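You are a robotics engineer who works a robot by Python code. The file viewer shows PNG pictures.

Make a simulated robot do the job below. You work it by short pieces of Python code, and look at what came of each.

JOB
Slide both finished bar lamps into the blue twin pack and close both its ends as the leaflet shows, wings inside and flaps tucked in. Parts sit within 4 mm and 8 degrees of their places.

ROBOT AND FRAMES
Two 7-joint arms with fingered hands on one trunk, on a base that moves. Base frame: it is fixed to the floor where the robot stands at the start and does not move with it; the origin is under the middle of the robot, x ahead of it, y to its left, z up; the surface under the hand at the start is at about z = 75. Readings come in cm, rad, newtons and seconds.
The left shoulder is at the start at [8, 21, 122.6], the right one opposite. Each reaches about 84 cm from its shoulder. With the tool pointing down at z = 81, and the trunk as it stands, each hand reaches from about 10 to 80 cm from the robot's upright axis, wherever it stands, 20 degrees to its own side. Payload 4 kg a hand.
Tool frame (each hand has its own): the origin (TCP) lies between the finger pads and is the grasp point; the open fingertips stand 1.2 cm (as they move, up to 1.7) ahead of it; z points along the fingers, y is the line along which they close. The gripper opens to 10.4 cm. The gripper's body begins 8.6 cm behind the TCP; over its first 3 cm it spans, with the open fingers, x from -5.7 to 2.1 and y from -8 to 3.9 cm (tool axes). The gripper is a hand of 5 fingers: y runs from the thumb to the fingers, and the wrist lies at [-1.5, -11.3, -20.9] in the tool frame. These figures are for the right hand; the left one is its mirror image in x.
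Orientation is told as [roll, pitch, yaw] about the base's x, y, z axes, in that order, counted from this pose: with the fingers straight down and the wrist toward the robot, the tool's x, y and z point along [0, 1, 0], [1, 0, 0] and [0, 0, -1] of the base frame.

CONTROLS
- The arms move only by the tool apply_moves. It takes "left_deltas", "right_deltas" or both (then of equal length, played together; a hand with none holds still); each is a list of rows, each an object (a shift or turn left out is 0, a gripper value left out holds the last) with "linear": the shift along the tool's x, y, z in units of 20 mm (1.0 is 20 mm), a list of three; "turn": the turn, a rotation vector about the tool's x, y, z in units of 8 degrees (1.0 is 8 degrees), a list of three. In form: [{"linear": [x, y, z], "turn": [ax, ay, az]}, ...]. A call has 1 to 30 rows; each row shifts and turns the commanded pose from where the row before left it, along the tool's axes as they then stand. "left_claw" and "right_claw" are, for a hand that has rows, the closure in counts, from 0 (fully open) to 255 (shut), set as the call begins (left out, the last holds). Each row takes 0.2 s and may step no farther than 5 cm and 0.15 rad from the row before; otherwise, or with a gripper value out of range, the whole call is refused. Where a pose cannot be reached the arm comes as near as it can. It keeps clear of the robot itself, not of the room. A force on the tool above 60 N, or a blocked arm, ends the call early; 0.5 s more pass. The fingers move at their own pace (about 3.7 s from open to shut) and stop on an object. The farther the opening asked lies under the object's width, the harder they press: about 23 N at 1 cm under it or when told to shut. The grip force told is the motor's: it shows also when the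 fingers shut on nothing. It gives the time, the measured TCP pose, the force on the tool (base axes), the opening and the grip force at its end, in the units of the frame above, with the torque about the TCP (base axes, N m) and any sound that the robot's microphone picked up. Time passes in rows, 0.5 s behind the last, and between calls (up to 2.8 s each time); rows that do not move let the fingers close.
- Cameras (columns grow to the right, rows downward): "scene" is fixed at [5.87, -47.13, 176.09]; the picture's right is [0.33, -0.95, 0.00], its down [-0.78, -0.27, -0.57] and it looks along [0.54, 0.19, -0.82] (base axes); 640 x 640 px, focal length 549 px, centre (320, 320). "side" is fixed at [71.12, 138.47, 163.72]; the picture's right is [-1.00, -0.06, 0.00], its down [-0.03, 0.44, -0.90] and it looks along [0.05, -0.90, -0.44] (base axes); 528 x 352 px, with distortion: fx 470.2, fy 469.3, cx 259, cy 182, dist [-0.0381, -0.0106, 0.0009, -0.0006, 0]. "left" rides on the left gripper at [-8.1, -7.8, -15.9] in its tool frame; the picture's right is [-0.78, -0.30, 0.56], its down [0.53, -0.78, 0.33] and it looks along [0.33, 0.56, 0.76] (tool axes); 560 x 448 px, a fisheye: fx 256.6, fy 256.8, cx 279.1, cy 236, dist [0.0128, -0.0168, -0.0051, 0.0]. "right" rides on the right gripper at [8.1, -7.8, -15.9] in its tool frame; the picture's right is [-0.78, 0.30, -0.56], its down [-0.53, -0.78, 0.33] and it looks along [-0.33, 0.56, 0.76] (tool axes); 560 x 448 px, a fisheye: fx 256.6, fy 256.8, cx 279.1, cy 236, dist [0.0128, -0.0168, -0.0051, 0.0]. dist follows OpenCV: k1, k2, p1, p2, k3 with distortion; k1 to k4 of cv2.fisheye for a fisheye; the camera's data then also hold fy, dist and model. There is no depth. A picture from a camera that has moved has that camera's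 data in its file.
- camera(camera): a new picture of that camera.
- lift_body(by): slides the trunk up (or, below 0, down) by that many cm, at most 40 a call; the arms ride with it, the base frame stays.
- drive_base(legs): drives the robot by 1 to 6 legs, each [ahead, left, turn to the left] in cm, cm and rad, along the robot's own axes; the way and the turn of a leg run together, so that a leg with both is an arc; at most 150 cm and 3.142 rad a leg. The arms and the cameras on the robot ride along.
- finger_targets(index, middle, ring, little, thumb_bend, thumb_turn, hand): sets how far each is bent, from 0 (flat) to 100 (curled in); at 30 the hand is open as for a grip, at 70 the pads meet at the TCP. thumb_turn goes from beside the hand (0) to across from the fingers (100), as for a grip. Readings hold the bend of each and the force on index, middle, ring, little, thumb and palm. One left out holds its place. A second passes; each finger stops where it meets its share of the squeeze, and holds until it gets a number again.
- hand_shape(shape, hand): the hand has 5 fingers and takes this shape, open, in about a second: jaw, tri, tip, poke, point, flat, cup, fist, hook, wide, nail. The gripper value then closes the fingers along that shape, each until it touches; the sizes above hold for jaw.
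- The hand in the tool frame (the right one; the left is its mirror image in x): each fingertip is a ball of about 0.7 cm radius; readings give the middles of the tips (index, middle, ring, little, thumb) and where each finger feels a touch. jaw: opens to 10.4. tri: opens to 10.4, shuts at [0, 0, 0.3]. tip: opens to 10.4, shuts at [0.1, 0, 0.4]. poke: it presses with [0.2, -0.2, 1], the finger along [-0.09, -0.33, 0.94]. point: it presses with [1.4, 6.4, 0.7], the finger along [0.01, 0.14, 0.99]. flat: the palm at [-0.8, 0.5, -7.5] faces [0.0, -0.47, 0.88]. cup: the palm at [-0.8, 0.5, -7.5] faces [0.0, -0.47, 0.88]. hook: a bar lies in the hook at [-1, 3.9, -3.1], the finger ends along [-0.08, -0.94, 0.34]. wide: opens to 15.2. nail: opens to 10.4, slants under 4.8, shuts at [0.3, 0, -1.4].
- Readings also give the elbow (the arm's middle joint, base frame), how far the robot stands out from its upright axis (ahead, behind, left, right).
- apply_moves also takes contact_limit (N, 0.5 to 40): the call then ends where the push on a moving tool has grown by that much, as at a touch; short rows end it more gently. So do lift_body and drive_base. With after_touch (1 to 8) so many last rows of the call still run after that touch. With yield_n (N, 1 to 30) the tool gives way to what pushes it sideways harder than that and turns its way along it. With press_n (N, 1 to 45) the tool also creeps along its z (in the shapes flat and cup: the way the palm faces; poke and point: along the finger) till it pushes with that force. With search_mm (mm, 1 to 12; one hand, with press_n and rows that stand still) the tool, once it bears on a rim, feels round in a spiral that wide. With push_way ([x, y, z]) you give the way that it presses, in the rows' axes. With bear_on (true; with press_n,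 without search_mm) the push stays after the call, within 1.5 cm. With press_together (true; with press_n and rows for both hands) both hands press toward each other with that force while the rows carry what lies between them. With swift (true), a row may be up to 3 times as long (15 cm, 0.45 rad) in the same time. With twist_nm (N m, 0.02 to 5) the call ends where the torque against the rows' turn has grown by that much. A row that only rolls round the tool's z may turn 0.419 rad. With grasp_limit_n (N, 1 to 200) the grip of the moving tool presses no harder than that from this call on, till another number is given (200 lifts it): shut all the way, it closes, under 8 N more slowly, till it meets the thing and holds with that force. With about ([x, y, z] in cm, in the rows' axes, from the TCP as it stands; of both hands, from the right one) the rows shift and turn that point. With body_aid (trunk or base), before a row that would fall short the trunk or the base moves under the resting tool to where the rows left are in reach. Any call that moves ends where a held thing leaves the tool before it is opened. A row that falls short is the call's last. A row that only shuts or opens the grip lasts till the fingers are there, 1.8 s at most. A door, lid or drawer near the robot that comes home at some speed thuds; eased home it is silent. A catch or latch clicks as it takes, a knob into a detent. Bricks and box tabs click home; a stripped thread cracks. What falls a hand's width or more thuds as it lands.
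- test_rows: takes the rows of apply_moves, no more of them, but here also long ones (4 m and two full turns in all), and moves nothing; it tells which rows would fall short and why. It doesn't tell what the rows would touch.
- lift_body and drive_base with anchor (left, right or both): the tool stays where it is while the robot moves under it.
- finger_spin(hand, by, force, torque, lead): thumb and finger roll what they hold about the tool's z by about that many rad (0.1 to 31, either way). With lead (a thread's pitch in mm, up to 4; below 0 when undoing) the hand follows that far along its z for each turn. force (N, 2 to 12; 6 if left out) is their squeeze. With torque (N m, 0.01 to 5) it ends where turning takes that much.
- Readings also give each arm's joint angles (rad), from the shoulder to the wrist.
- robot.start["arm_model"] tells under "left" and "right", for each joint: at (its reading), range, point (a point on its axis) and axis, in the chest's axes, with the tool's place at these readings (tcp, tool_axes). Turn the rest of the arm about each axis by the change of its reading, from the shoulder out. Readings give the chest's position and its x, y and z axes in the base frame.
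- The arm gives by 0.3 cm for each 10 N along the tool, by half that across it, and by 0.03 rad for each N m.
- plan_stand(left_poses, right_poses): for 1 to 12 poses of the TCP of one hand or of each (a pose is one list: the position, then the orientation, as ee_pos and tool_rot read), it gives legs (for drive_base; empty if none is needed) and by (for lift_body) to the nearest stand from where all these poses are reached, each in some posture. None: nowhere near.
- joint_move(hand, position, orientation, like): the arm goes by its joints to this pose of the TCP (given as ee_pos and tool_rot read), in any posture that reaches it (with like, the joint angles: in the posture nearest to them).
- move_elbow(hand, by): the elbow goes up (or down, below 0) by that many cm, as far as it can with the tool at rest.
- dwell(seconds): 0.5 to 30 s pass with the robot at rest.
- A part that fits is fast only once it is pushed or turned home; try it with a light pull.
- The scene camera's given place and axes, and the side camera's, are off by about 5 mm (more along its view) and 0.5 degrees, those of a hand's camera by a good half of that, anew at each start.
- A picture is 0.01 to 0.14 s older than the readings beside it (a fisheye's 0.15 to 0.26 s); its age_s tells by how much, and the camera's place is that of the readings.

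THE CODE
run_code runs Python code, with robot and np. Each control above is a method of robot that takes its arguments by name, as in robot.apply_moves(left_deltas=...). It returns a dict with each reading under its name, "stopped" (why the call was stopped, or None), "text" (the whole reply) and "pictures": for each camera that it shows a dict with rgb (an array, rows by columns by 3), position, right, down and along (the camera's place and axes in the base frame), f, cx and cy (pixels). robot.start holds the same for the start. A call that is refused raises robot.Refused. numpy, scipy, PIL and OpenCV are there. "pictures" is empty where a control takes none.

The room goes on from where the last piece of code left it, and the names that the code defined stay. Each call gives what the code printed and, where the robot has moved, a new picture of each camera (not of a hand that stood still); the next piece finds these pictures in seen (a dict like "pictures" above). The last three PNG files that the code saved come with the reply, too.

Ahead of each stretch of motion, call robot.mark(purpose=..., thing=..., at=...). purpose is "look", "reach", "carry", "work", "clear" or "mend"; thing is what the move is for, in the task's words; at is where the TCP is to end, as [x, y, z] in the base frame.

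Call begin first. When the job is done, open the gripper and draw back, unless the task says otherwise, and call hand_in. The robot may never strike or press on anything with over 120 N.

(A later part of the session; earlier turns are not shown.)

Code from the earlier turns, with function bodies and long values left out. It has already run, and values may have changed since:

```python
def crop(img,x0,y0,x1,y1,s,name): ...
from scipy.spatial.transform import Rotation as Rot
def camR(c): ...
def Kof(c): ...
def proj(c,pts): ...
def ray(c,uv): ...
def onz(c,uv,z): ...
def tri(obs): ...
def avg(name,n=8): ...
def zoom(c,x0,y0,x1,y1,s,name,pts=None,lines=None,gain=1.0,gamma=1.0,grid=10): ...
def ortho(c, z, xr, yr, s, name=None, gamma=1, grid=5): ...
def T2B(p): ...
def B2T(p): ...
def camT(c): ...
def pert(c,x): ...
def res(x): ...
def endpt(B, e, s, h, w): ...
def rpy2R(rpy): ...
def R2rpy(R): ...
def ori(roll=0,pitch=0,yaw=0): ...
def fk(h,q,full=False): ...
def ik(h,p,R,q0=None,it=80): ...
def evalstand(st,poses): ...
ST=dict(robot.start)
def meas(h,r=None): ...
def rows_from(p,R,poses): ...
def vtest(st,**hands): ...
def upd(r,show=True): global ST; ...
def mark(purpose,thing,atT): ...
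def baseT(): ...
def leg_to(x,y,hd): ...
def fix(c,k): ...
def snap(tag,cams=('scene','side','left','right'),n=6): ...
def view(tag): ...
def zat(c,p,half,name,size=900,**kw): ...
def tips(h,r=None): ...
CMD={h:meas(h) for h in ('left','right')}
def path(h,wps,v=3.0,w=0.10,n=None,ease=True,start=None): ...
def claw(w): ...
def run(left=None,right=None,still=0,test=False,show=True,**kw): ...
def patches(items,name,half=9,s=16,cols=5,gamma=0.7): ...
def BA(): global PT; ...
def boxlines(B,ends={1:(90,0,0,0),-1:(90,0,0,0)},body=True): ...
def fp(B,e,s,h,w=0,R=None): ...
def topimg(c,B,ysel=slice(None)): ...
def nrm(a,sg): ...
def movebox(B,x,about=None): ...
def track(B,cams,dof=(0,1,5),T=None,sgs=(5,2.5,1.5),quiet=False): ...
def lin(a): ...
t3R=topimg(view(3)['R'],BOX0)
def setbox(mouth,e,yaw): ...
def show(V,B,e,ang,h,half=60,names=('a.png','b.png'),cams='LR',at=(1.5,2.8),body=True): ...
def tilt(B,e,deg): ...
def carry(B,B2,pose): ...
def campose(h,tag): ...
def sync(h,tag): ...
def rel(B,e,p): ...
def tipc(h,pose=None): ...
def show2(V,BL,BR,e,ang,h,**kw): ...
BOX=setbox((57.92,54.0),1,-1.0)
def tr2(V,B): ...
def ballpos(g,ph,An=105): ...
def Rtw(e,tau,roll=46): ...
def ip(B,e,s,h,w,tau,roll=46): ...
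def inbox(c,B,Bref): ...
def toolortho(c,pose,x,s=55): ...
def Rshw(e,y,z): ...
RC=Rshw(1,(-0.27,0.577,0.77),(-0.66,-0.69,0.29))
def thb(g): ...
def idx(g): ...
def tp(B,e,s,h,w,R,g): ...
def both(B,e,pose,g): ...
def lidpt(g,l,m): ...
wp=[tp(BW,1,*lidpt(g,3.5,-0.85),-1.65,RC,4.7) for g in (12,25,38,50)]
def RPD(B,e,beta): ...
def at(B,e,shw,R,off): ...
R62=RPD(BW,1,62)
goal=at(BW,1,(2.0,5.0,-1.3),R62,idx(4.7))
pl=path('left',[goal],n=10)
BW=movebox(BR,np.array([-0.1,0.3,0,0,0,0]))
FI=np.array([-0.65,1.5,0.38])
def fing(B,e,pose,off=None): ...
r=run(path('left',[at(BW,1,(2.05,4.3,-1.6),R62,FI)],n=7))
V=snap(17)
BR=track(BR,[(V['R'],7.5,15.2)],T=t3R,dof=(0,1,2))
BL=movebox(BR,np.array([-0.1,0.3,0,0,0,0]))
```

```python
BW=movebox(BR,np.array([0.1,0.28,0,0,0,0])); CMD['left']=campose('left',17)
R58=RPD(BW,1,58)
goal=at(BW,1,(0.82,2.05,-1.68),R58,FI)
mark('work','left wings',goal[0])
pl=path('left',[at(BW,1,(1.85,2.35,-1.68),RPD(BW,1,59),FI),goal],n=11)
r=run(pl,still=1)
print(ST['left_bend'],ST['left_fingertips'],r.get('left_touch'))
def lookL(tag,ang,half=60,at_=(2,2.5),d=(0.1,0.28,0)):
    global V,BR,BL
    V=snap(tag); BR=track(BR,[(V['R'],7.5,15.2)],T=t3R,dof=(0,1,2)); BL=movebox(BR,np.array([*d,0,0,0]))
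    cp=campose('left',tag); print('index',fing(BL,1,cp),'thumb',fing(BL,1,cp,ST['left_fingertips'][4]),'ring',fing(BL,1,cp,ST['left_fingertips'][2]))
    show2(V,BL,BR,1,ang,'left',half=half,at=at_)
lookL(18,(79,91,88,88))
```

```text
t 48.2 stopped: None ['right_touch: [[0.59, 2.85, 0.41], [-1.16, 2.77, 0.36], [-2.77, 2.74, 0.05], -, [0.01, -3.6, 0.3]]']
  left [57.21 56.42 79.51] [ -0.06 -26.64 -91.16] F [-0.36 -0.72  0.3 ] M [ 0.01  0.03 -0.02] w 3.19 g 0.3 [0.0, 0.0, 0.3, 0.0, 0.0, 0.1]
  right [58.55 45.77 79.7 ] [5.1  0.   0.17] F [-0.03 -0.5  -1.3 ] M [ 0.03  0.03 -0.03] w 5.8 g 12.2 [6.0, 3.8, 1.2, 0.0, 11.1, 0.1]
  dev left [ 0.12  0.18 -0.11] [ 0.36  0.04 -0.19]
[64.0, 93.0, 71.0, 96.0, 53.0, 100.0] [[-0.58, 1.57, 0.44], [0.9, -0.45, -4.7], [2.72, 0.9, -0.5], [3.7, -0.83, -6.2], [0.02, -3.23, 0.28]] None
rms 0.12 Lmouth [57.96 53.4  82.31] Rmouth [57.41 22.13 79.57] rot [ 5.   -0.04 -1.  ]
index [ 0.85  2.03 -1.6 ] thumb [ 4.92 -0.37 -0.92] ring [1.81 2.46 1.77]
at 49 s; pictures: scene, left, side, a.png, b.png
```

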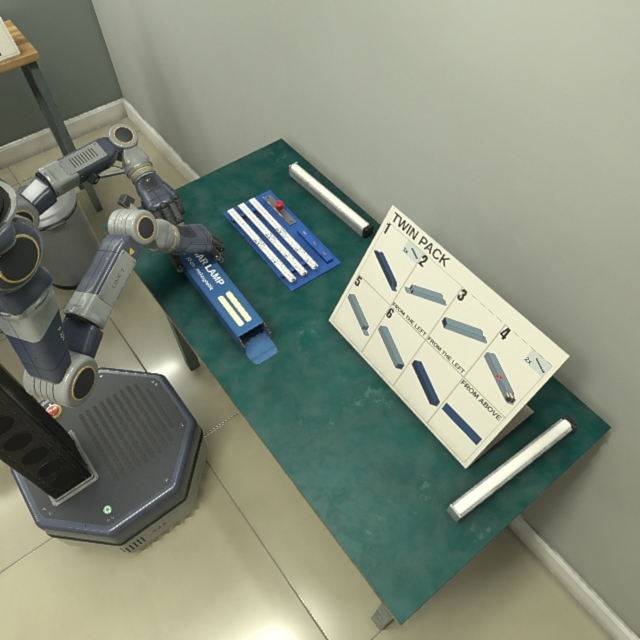

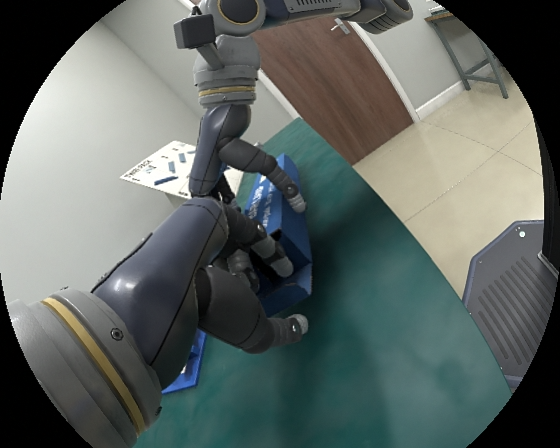

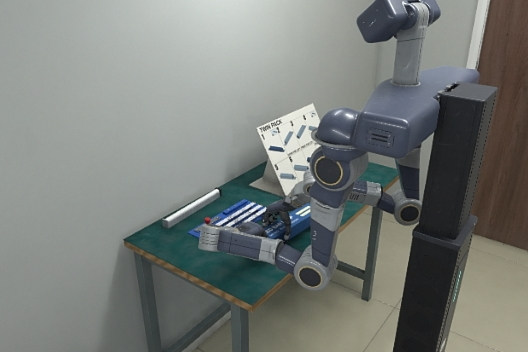

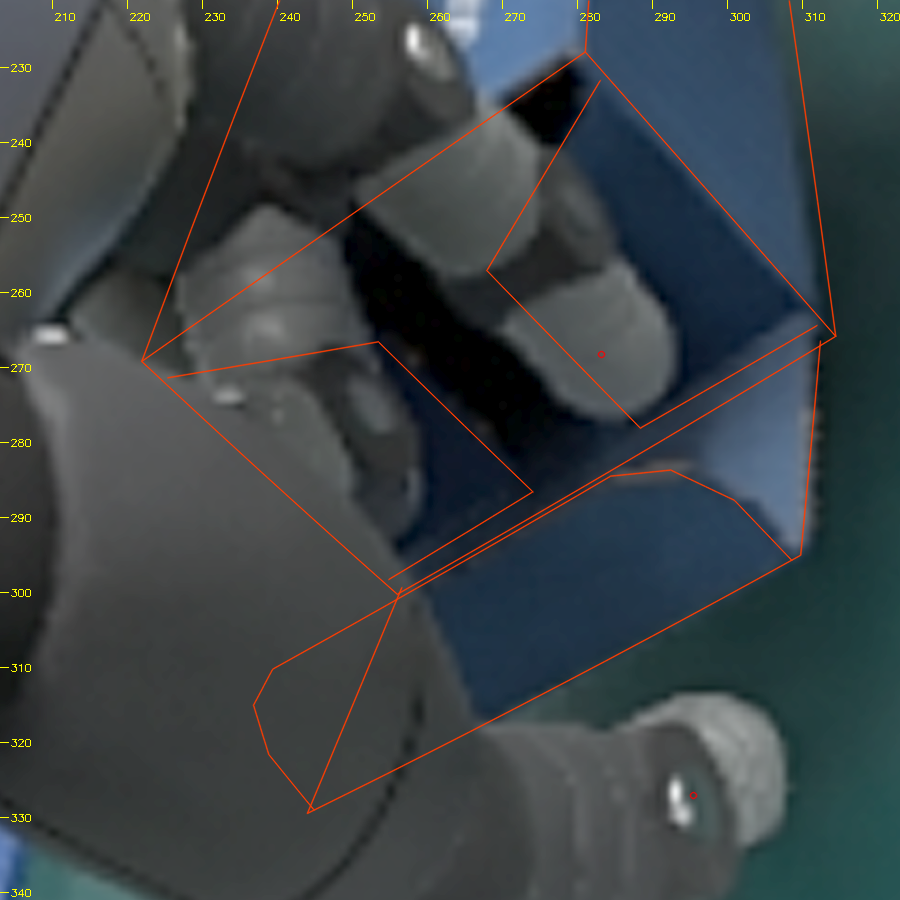

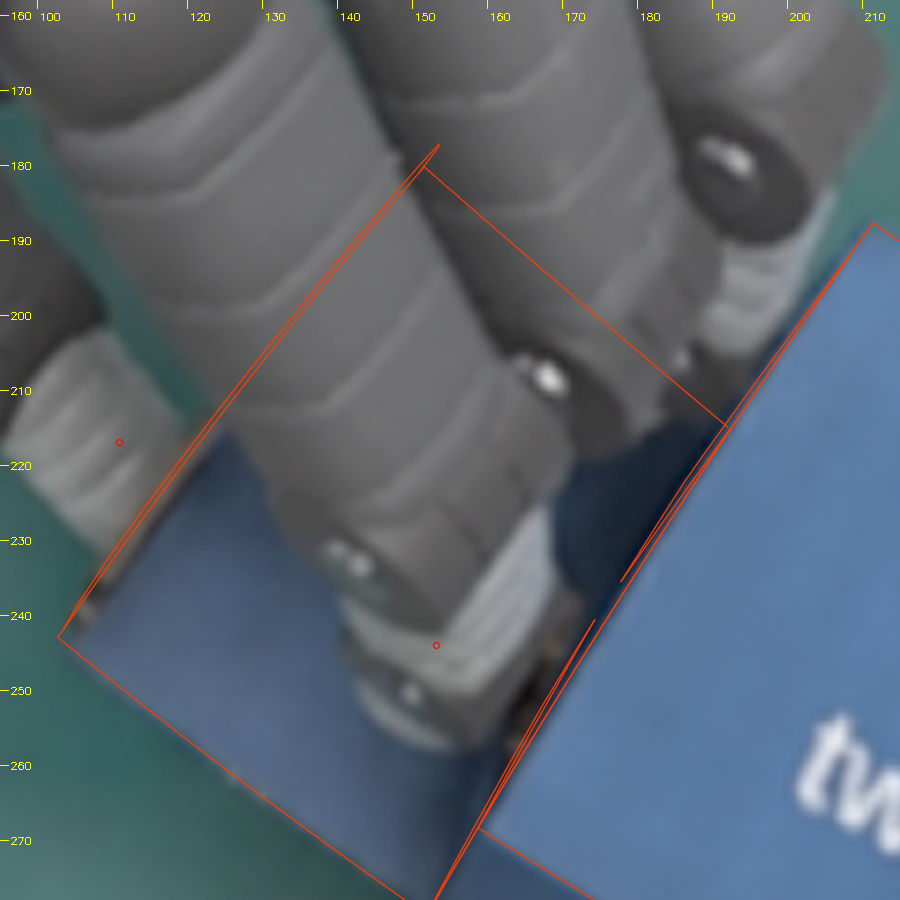

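```python
def nudge(h,B,e,ds=0,dh=0,dw=0,R=None,off=None,start=None):
    p,R_=start or CMD[h]; off=np.zeros(3) if off is None else np.array(off)*[1 if h=='left' else -1,1,1]; R=R_ if R is None else R
    return (p+R_@off+B['R']@np.array([dw,e*ds,dh])-R@off,R)
CMD['left']=campose('left',18)
mark('work','left flap',nudge('left',BL,1,-0.25,1.1)[0])
r=run(path('left',[nudge('left',BL,1,-0.25,-0.1)],n=1),show=False)
print(ST['left_bend'],ST['left_finger forces'])
r=upd(robot.finger_targets(hand='left',thumb_bend=70))
print(ST['left_bend'],ST['left_fingertips'],r.get('left_touch'))
lookL(19,(65,91,88,88),d=(0.15,0.15,0))
```

```text
[64.0, 93.0, 65.0, 96.0, 53.0, 100.0] [0.0, 0.0, 0.9, 0.0, 0.0, 0.1]
t 51.2 stopped: None ['left_touch: [[-0.62, 0.9, 0.59], -, [3.21, 3.69, -0.97], -, [-0.03, 0.38, -0.09]]', 'right_touch: [[0.54, 2.82, 0.47], [-1.09, 2.71, 0.41], [-2.84, 2.77, 0.02], -, [0.0, -3.55, 0.32]]']
  left [57.14 56.33 79.56] [ -0.06 -26.64 -91.16] F [-0.38  1.67  0.3 ] M [-0.01  0.    0.02] w 0.26 g 2.0 [0.9, 0.2, 0.8, 0.0, 1.4, 0.1]
  right [58.54 45.74 79.74] [5.1  0.   0.17] F [ 0.79 -2.11  0.4 ] M [ 0.04 -0.04 -0.03] w 5.8 g 11.7 [6.5, 3.9, 1.3, 0.0, 11.1, 0.1]
[64.0, 93.0, 62.0, 96.0, 72.0, 100.0] [[-0.58, 1.57, 0.44], [0.9, -0.45, -4.7], [2.92, 1.66, 0.11], [3.7, -0.83, -6.2], [-0.08, -0.19, 0.26]] [[-0.62, 0.9, 0.59], None, [3.21, 3.69, -0.97], None, [-0.03, 0.38, -0.09]]
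rms 0.12 Lmouth [57.95 53.35 82.33] Rmouth [57.41 22.07 79.6 ] rot [ 5.   -0.04 -1.  ]
index [ 0.93  1.95 -1.83] thumb [ 2.43  1.16 -1.25] ring [0.93 2.26 1.75]
at 54 s; pictures: scene, left, side, a.png, b.png
```

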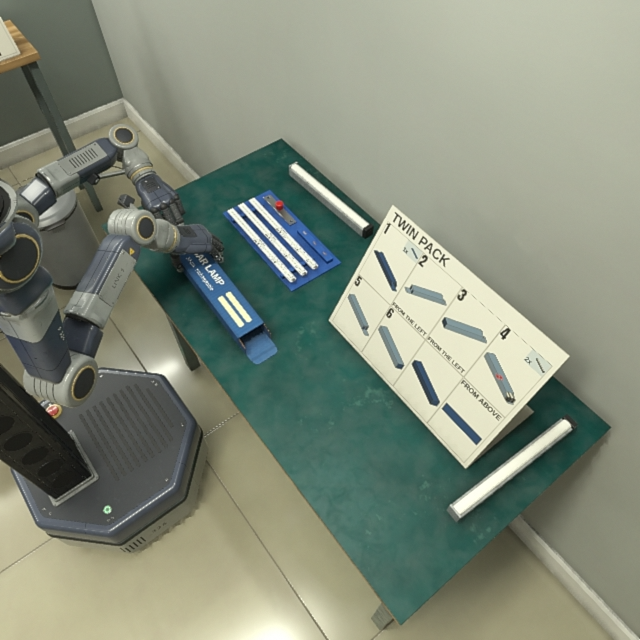

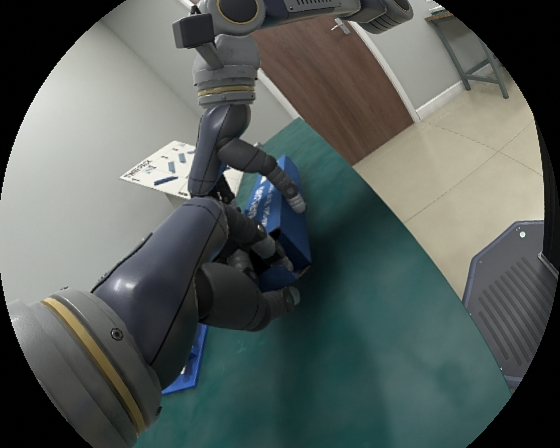

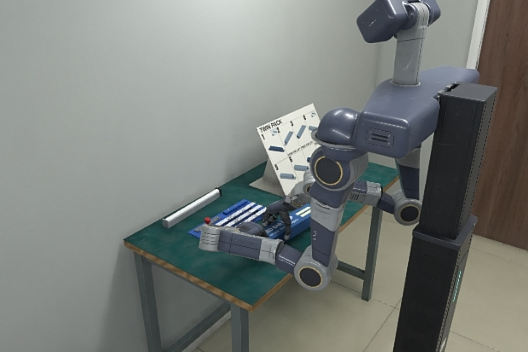

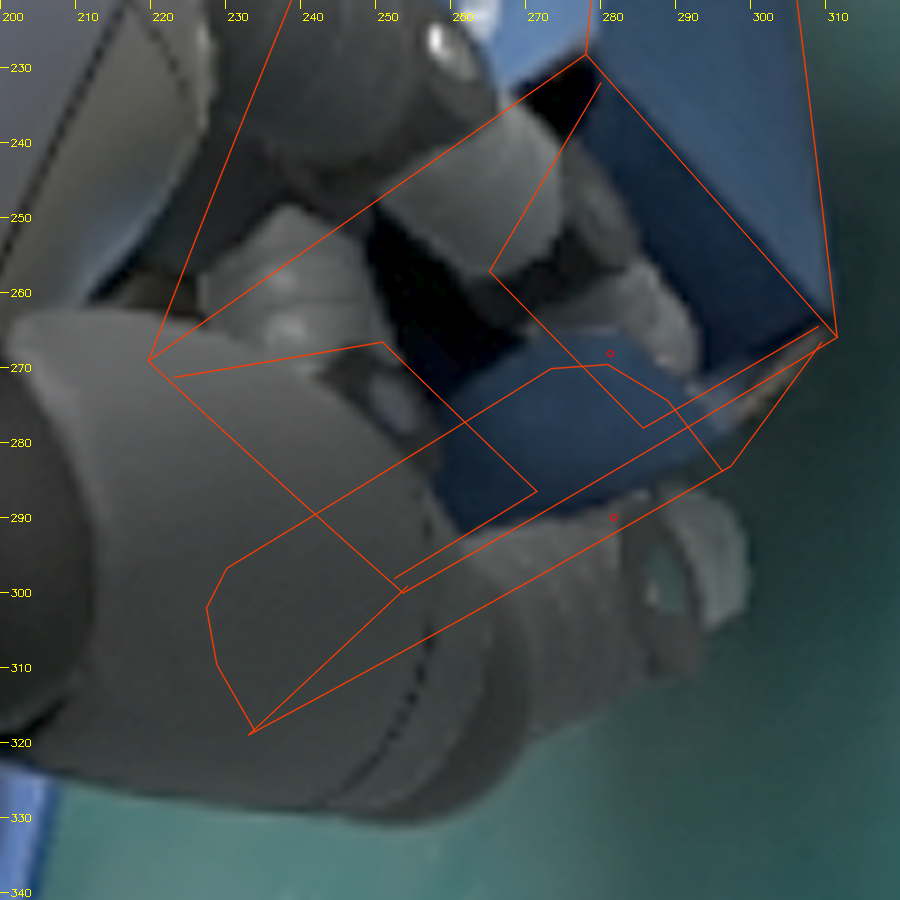

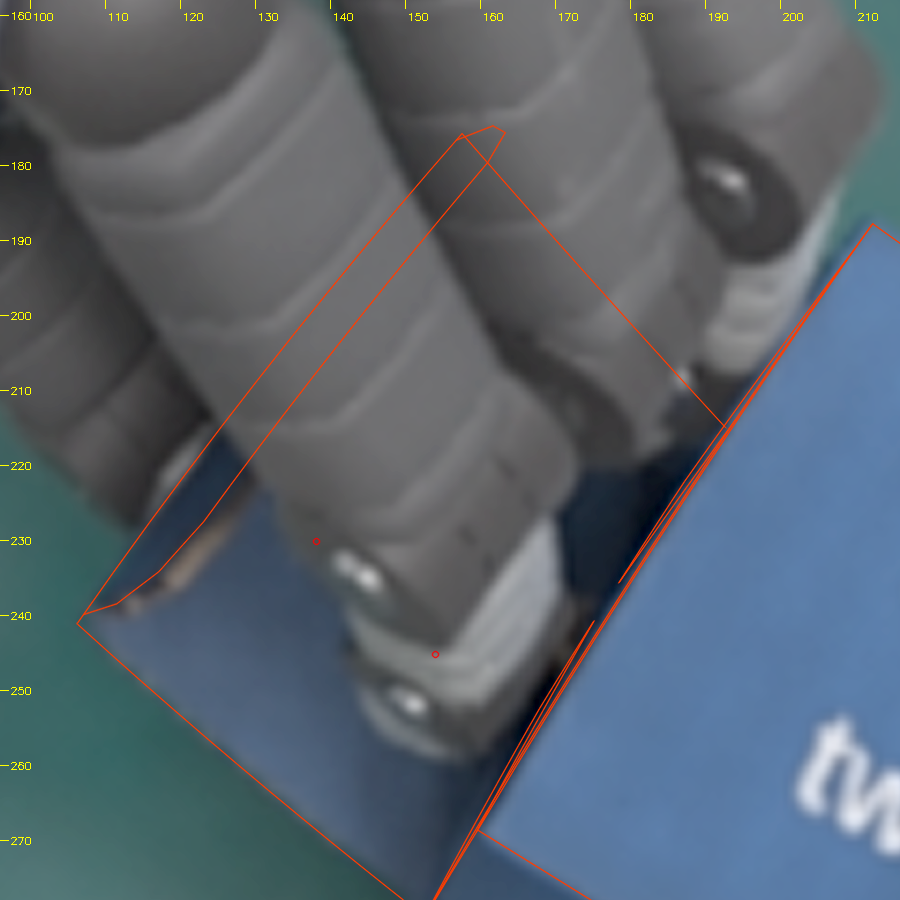

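```python
lookL(20,(45,91,88,88),d=(0.15,0.2,0))
zat(V['L'],endpt(BL,1,2,2.5,0),45,'c.png',gamma=0.55,gain=1.2)
import json
print(open('now.json').read()[:1500])
```

```text
rms 0.12 Lmouth [57.95 53.35 82.33] Rmouth [57.41 22.07 79.6 ] rot [ 5.   -0.04 -1.  ]
index [ 0.88  1.95 -1.82] thumb [ 2.38  1.16 -1.25] ring [0.88 2.26 1.75]
{"scene": "pics/558_scene", "right": "pics/558_right", "left": "pics/558_left", "side": "pics/558_side"}
at 54 s; pictures: a.png, b.png, c.png
```

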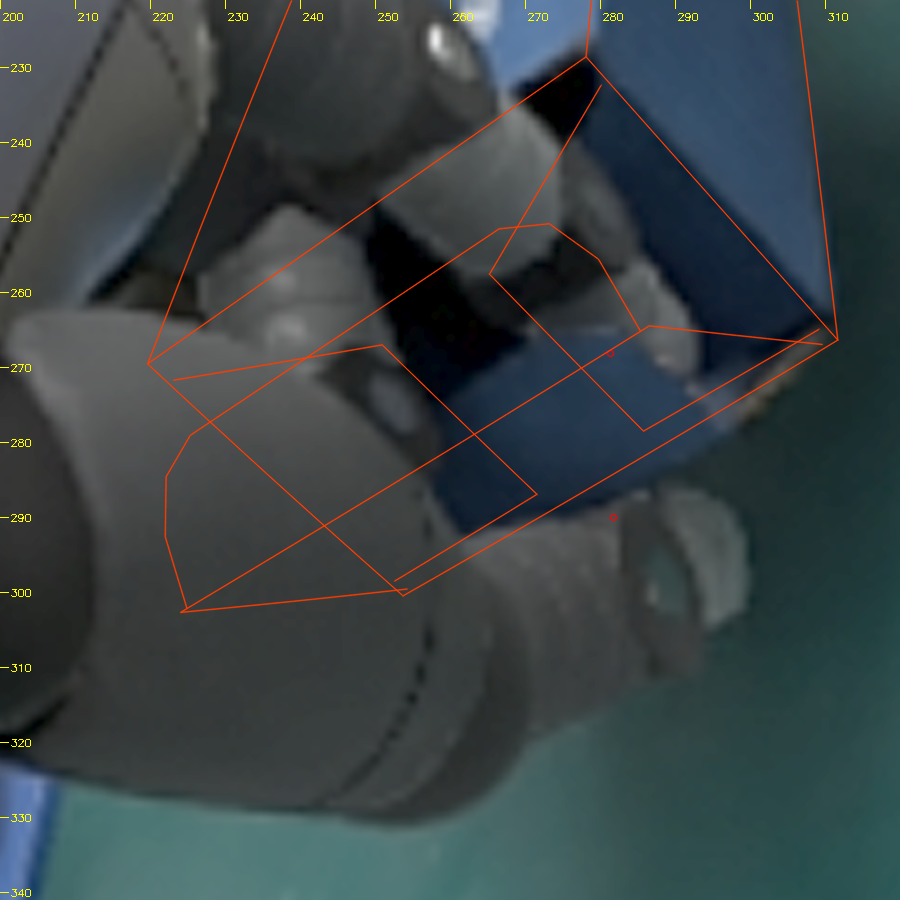

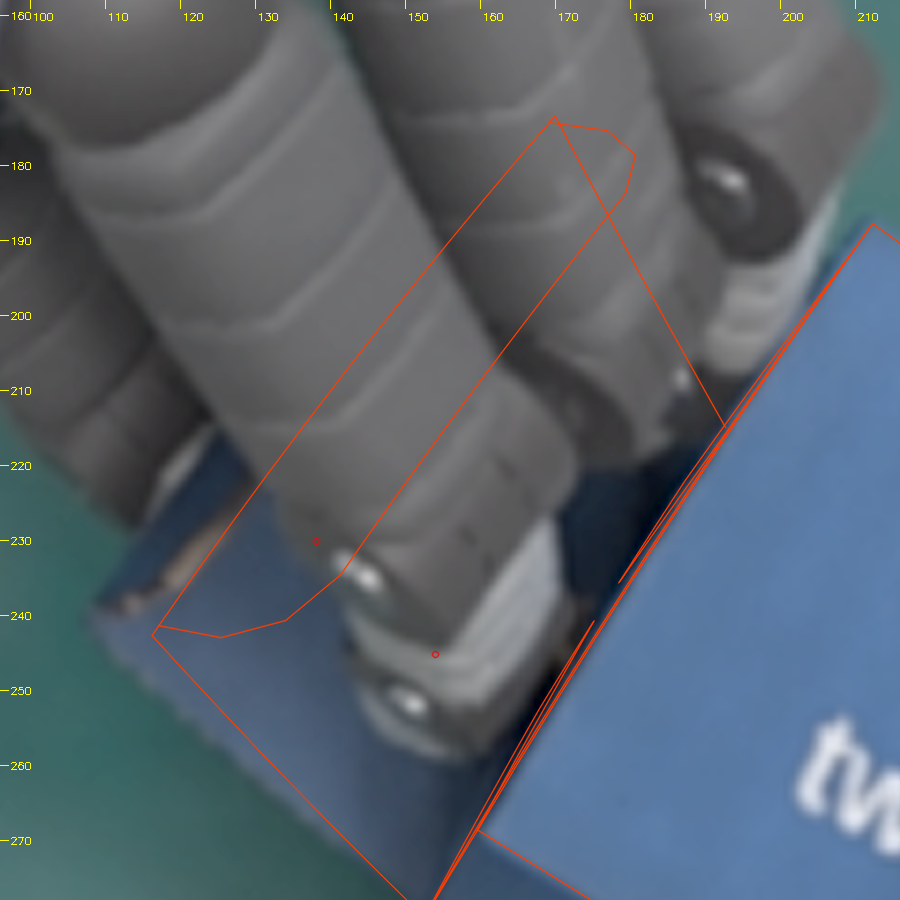

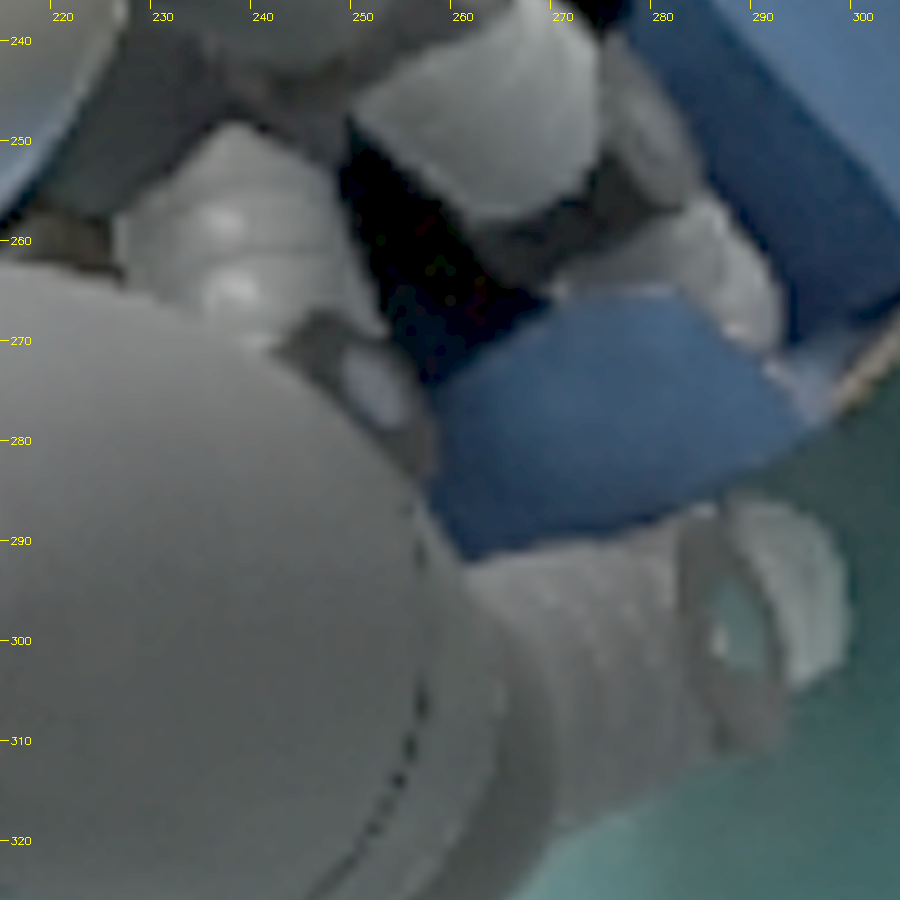

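```python
CMD['left']=campose('left',20)
def yawB(B,e,d): return Rot.from_rotvec(B['R'][:,2]*np.radians(d)*e).as_matrix()
R49=yawB(BL,1,2)@RPD(BL,1,49)
wp=[nudge('left',BL,1,-0.15,0.25,0.05,yawB(BL,1,2)@RPD(BL,1,51),FI),nudge('left',BL,1,-0.22,1.25,0.05,R49,FI)]
r=run(path('left',wp,n=6),still=1,contact_limit=4)
print(ST['left_bend'],ST['left_fingertips'],r.get('left_touch'))
BR['hinge']=[0.15,0.08];BR['lid']=4.22
lookL(21,(42,91,88,88),d=(0.15,0.2,0))
zat(V['L'],endpt(BL,1,2,2.5,0),45,'c.png',gamma=0.55,gain=1.2)
```

```text
t 56.2 stopped: None ['left_touch: [-, -, -, -, [0.09, 0.11, 0.23]]', 'right_touch: [[0.58, 2.82, 0.39], [-1.11, 2.76, 0.41], [-2.65, 2.73, 0.14], -, [0.01, -3.66, 0.38]]']
  left [57.07 55.94 80.2 ] [ -0.  -36.1 -89.1] F [-0.58  1.06 -1.2 ] M [ 0.01 -0.01 -0.01] w 0.74 g 0.6 [0.0, 0.0, 0.1, 0.1, 0.5, 0.1]
  right [58.54 45.79 79.77] [5.1  0.   0.28] F [ 1.11 -0.59  1.2 ] M [-0.02 -0.01  0.06] w 5.85 g 11.8 [6.8, 3.5, 1.3, 0.0, 11.0, 0.0]
  dev left [ 0.1   0.14 -0.35] [-0.1   0.17 -0.09]
[64.0, 93.0, 65.0, 96.0, 71.0, 100.0] [[-0.58, 1.57, 0.44], [0.9, -0.45, -4.7], [2.69, 1.44, -0.01], [3.7, -0.83, -6.2], [0.15, -0.73, 0.34]] [None, None, None, None, [0.09, 0.11, 0.23]]
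rms 0.11 Lmouth [57.99 53.34 82.35] Rmouth [57.44 22.06 79.62] rot [ 5.   -0.04 -1.  ]
index [ 0.64  3.07 -1.72] thumb [ 2.38  1.63 -0.98] ring [1.06 3.32 1.61]
at 57 s; pictures: scene, left, side, a.png, b.png, c.png
```

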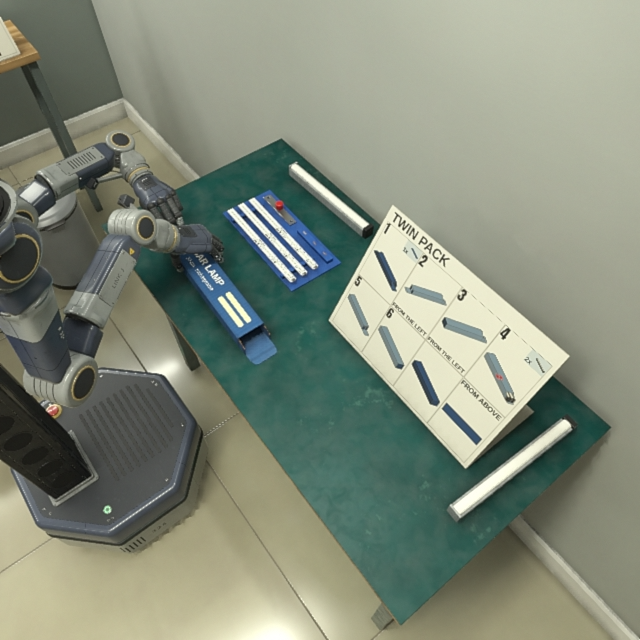

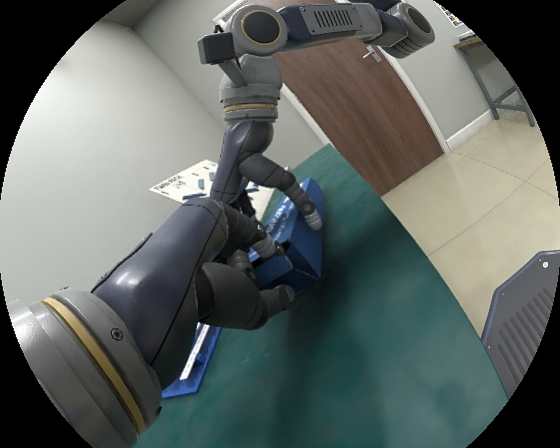

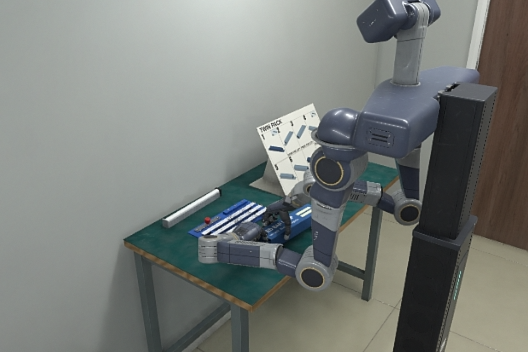

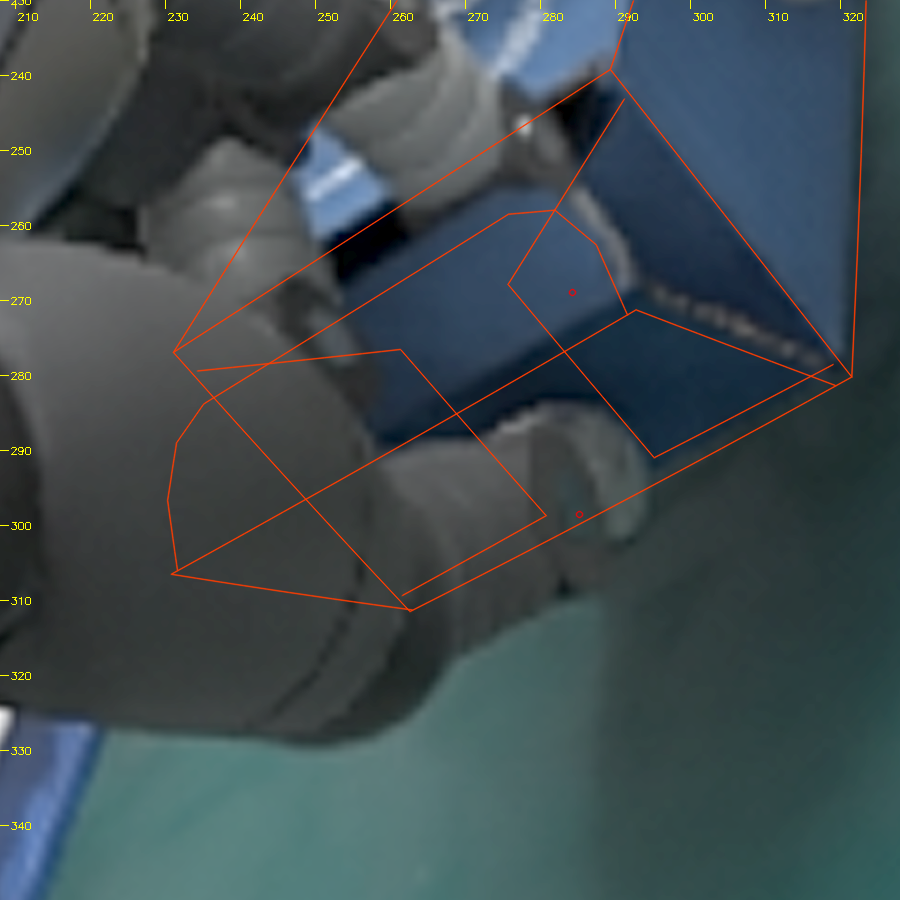

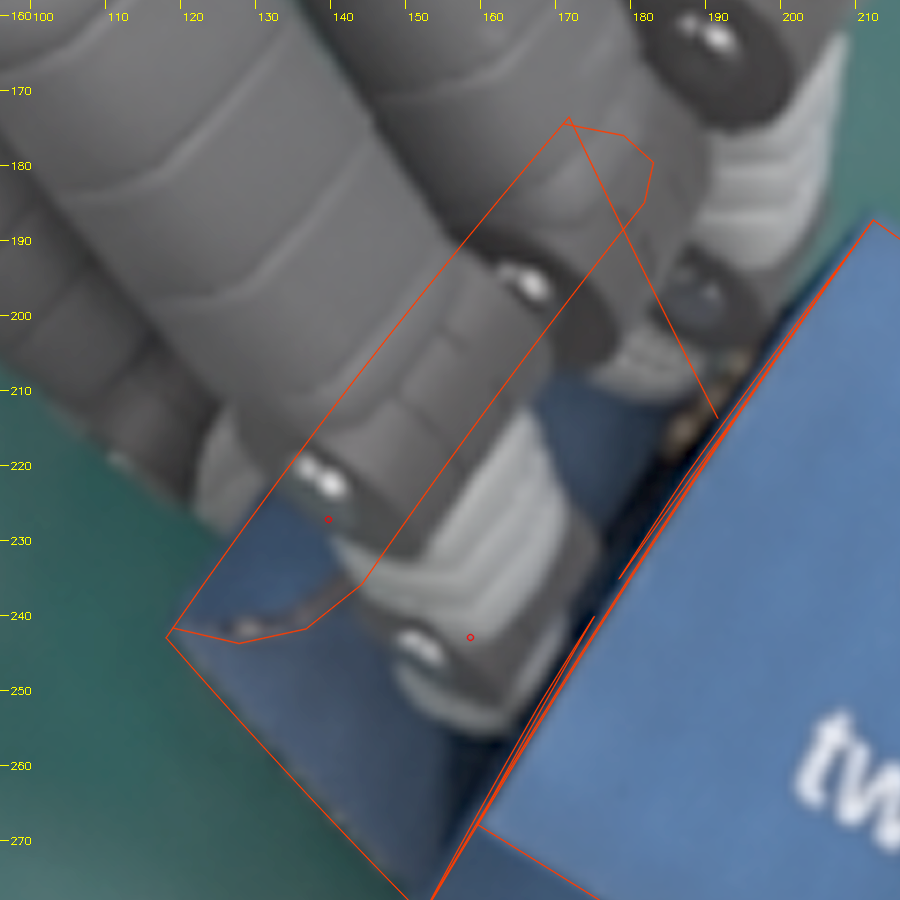

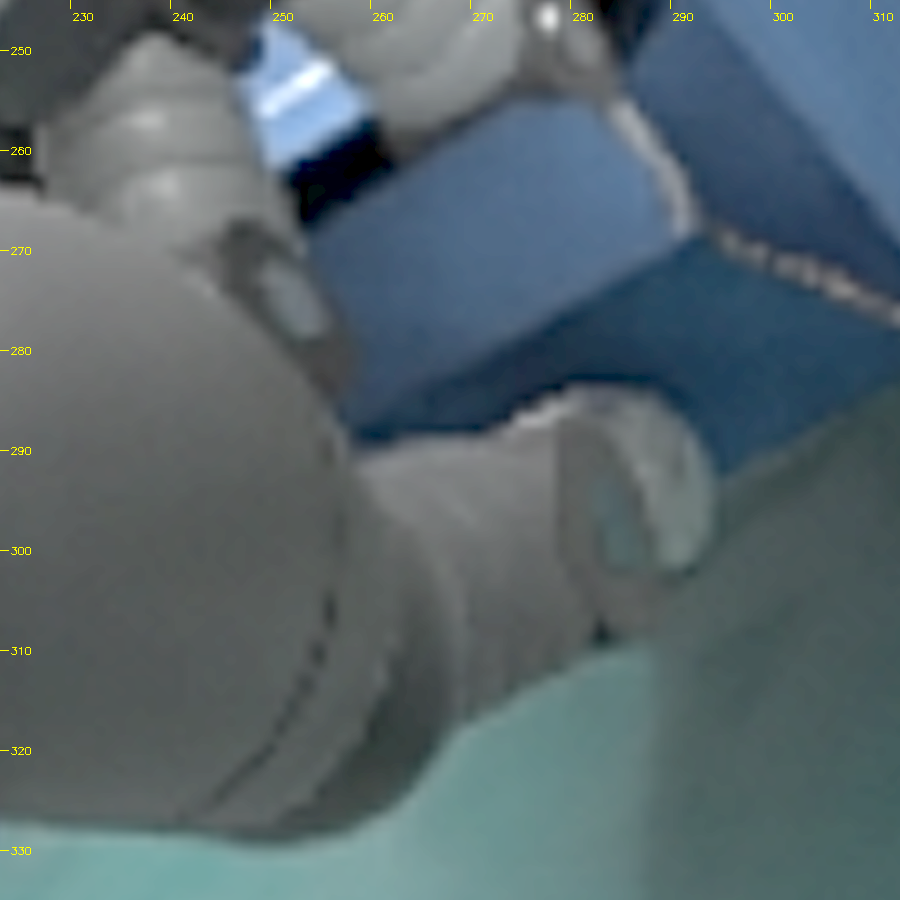

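```python
CMD['left']=campose('left',21)
r=run(path('left',[nudge('left',BL,1,0.05,0.6,0,yawB(BL,1,1)@RPD(BL,1,58),FI)],n=3),contact_limit=4)
print(r.get('left_touch'))
r=upd(robot.finger_targets(hand='left',thumb_bend=66.5))
print(ST['left_bend'],ST['left_fingertips'],r.get('left_touch'))
lookL(22,(44,91,82,82),d=(0.15,0.15,0.1))
```

```text
t 57.9 stopped: stopped in row 2 (left hand): the held thing left the tool; the commanded pose is now the measured one ['left_touch: [-, -, -, -, [-0.03, -0.36, 0.18]]', 'right_touch: [[0.6, 2.81, 0.38], [-1.13, 2.71, 0.41], [-2.67, 2.75, 0.1], -, [0.09, -3.64, 0.34]]']
  left [57.06 55.88 80.89] [  0.4  -30.71 -89.9 ] F [ 0.14  1.05 -0.6 ] M [0.01 0.03 0.05] w 1.03 g 0.4 [0.2, 0.0, 0.0, 0.0, 0.7, 0.0]
  right [58.43 45.85 79.72] [5.1  0.11 0.28] F [-1.41  0.15  0.2 ] M [-0.03  0.04 -0.01] w 5.79 g 12.2 [6.5, 3.1, 1.2, 0.0, 11.4, 0.0]
  dev left [-0.02  0.04 -0.38] [-3.71 -0.27  0.29]
[None, None, None, None, [-0.03, -0.36, 0.18]]
t 59.2 stopped: None ['left_touch: [-, -, -, -, [-0.19, -0.38, 0.15]]', 'right_touch: [[0.6, 2.8, 0.43], [-1.11, 2.83, 0.37], [-2.76, 2.78, 0.1], -, [0.04, -3.59, 0.27]]']
  left [57.03 55.91 80.92] [  0.29 -30.83 -89.84] F [-0.28 -0.3   0.  ] M [-0.03  0.01 -0.02] w 1.22 g 0.6 [0.1, 0.1, 0.0, 0.0, 0.6, 0.0]
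  right [58.45 45.84 79.7 ] [5.16 0.11 0.23] F [-0.59 -0.75 -0.7 ] M [-0.01  0.01  0.03] w 5.82 g 12.3 [6.6, 3.2, 1.3, 0.0, 11.3, 0.1]
[64.0, 93.0, 65.0, 96.0, 67.0, 100.0] [[-0.58, 1.57, 0.44], [0.9, -0.45, -4.7], [2.69, 1.44, -0.01], [3.7, -0.83, -6.2], [-0.2, -1.19, 0.26]] [None, None, None, None, [-0.19, -0.38, 0.15]]
rms 0.13 Lmouth [58.   53.37 82.33] Rmouth [57.46 22.09 79.59] rot [ 5.   -0.04 -1.  ]
index [ 0.69  3.23 -1.76] thumb [ 2.95  1.76 -1.36] ring [1.04 3.53 1.57]
at 60 s; pictures: scene, left, side, a.png, b.png
```

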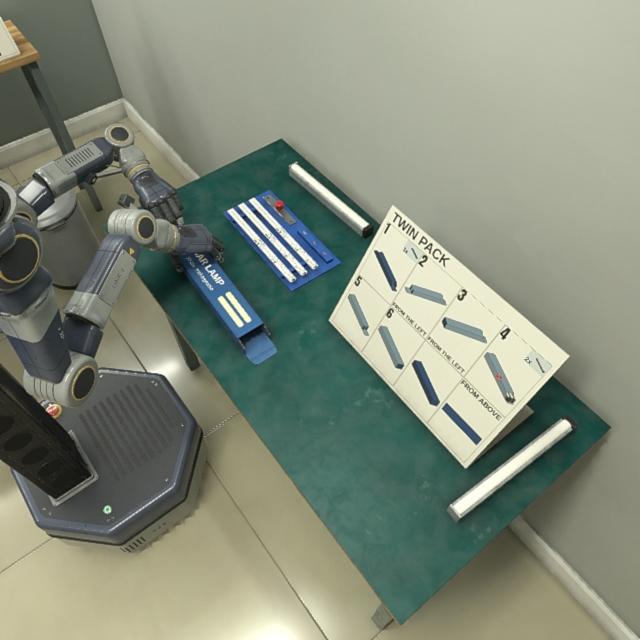

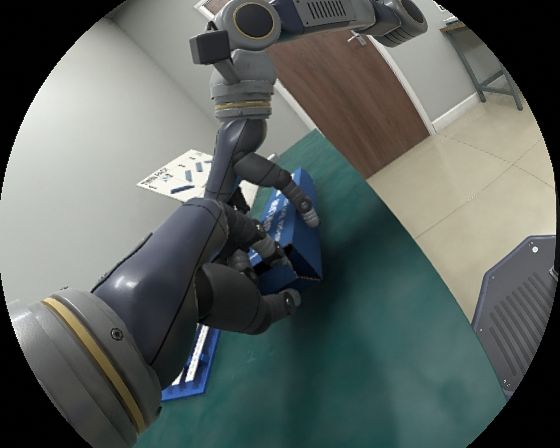

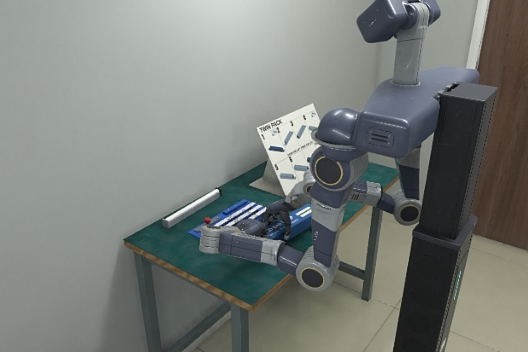

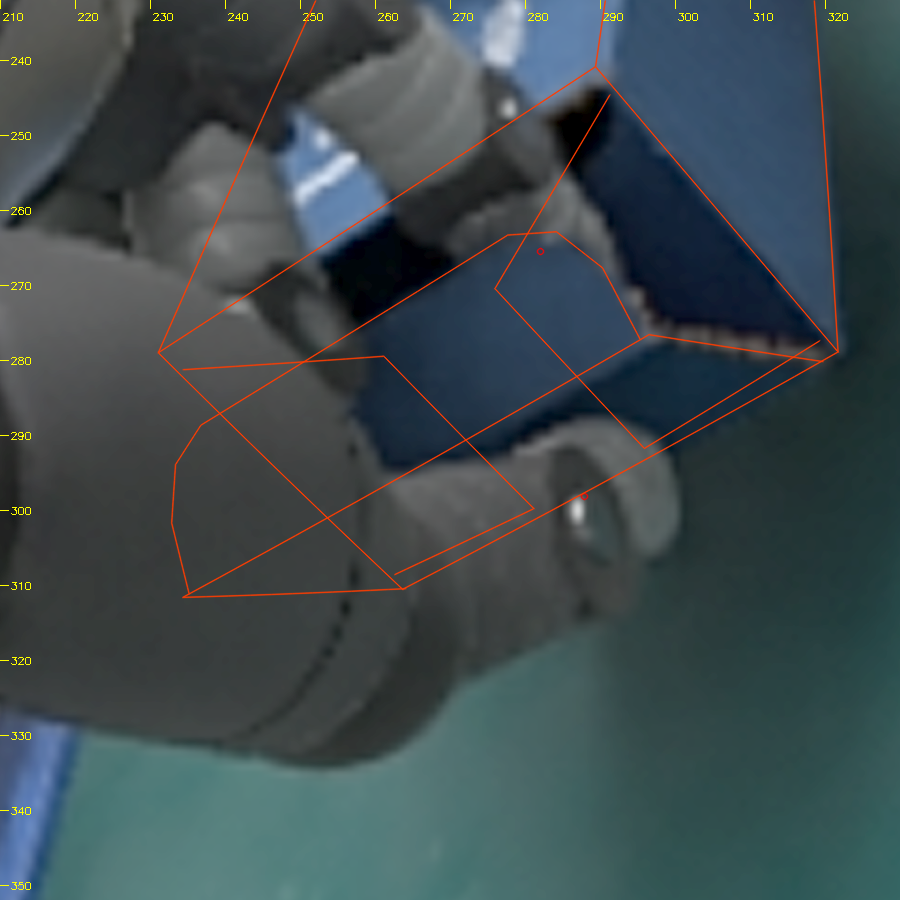

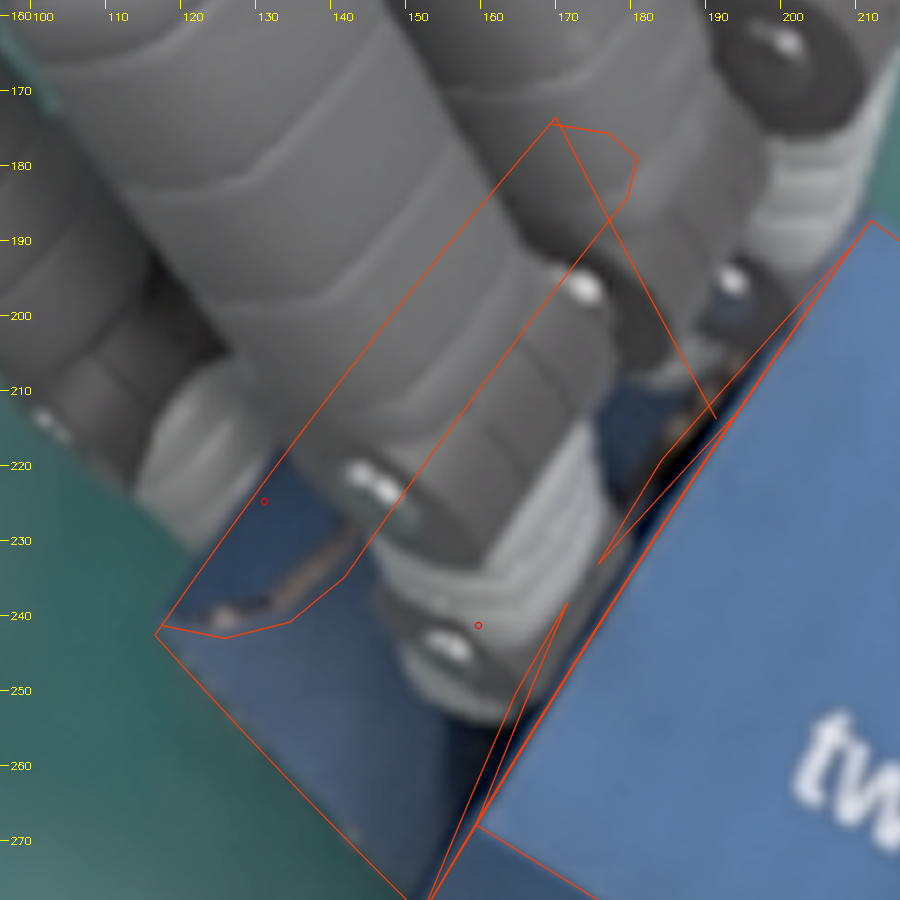

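```python
CMD['left']=campose('left',22)
r=run(path('left',[nudge('left',BL,1,0.05,1.0,0,None,FI)],n=4),still=1,contact_limit=4)
print(ST['left_bend'],ST['left_fingertips'],r.get('left_touch'))
lookL(23,(36,88,82,82),d=(0.1,0.15,0.05))
```

```text
t 61.0 stopped: None ['right_touch: [[0.53, 2.81, 0.32], [-1.12, 2.85, 0.4], [-2.73, 2.78, 0.15], -, [0.0, -3.58, 0.3]]']
  left [57.04 55.82 81.91] [  0.29 -30.83 -89.84] F [ 0.53 -0.25 -0.5 ] M [ 0.01  0.01 -0.02] w 1.96 g 0.0 [0.0, 0.0, 0.0, 0.1, 0.2, 0.1]
  right [58.46 45.86 79.7 ] [5.16 0.11 0.23] F [-0.2  -0.25  0.2 ] M [-0.03  0.01  0.01] w 5.82 g 12.2 [6.8, 3.3, 1.3, 0.0, 11.1, 0.1]
  dev left [-0.01  0.03  0.11] [ 0.01  0.11 -0.02]
[64.0, 93.0, 63.0, 96.0, 65.0, 100.0] [[-0.58, 1.57, 0.44], [0.9, -0.45, -4.7], [2.83, 1.57, 0.13], [3.7, -0.83, -6.2], [0.14, -2.03, 0.44]] None
rms 0.14 Lmouth [58.01 53.39 82.33] Rmouth [57.46 22.11 79.59] rot [ 5.   -0.04 -1.  ]
index [ 0.6   4.41 -1.8 ] thumb [ 3.45  2.3  -1.07] ring [0.78 4.67 1.67]
at 61 s; pictures: scene, left, side, a.png, b.png
```

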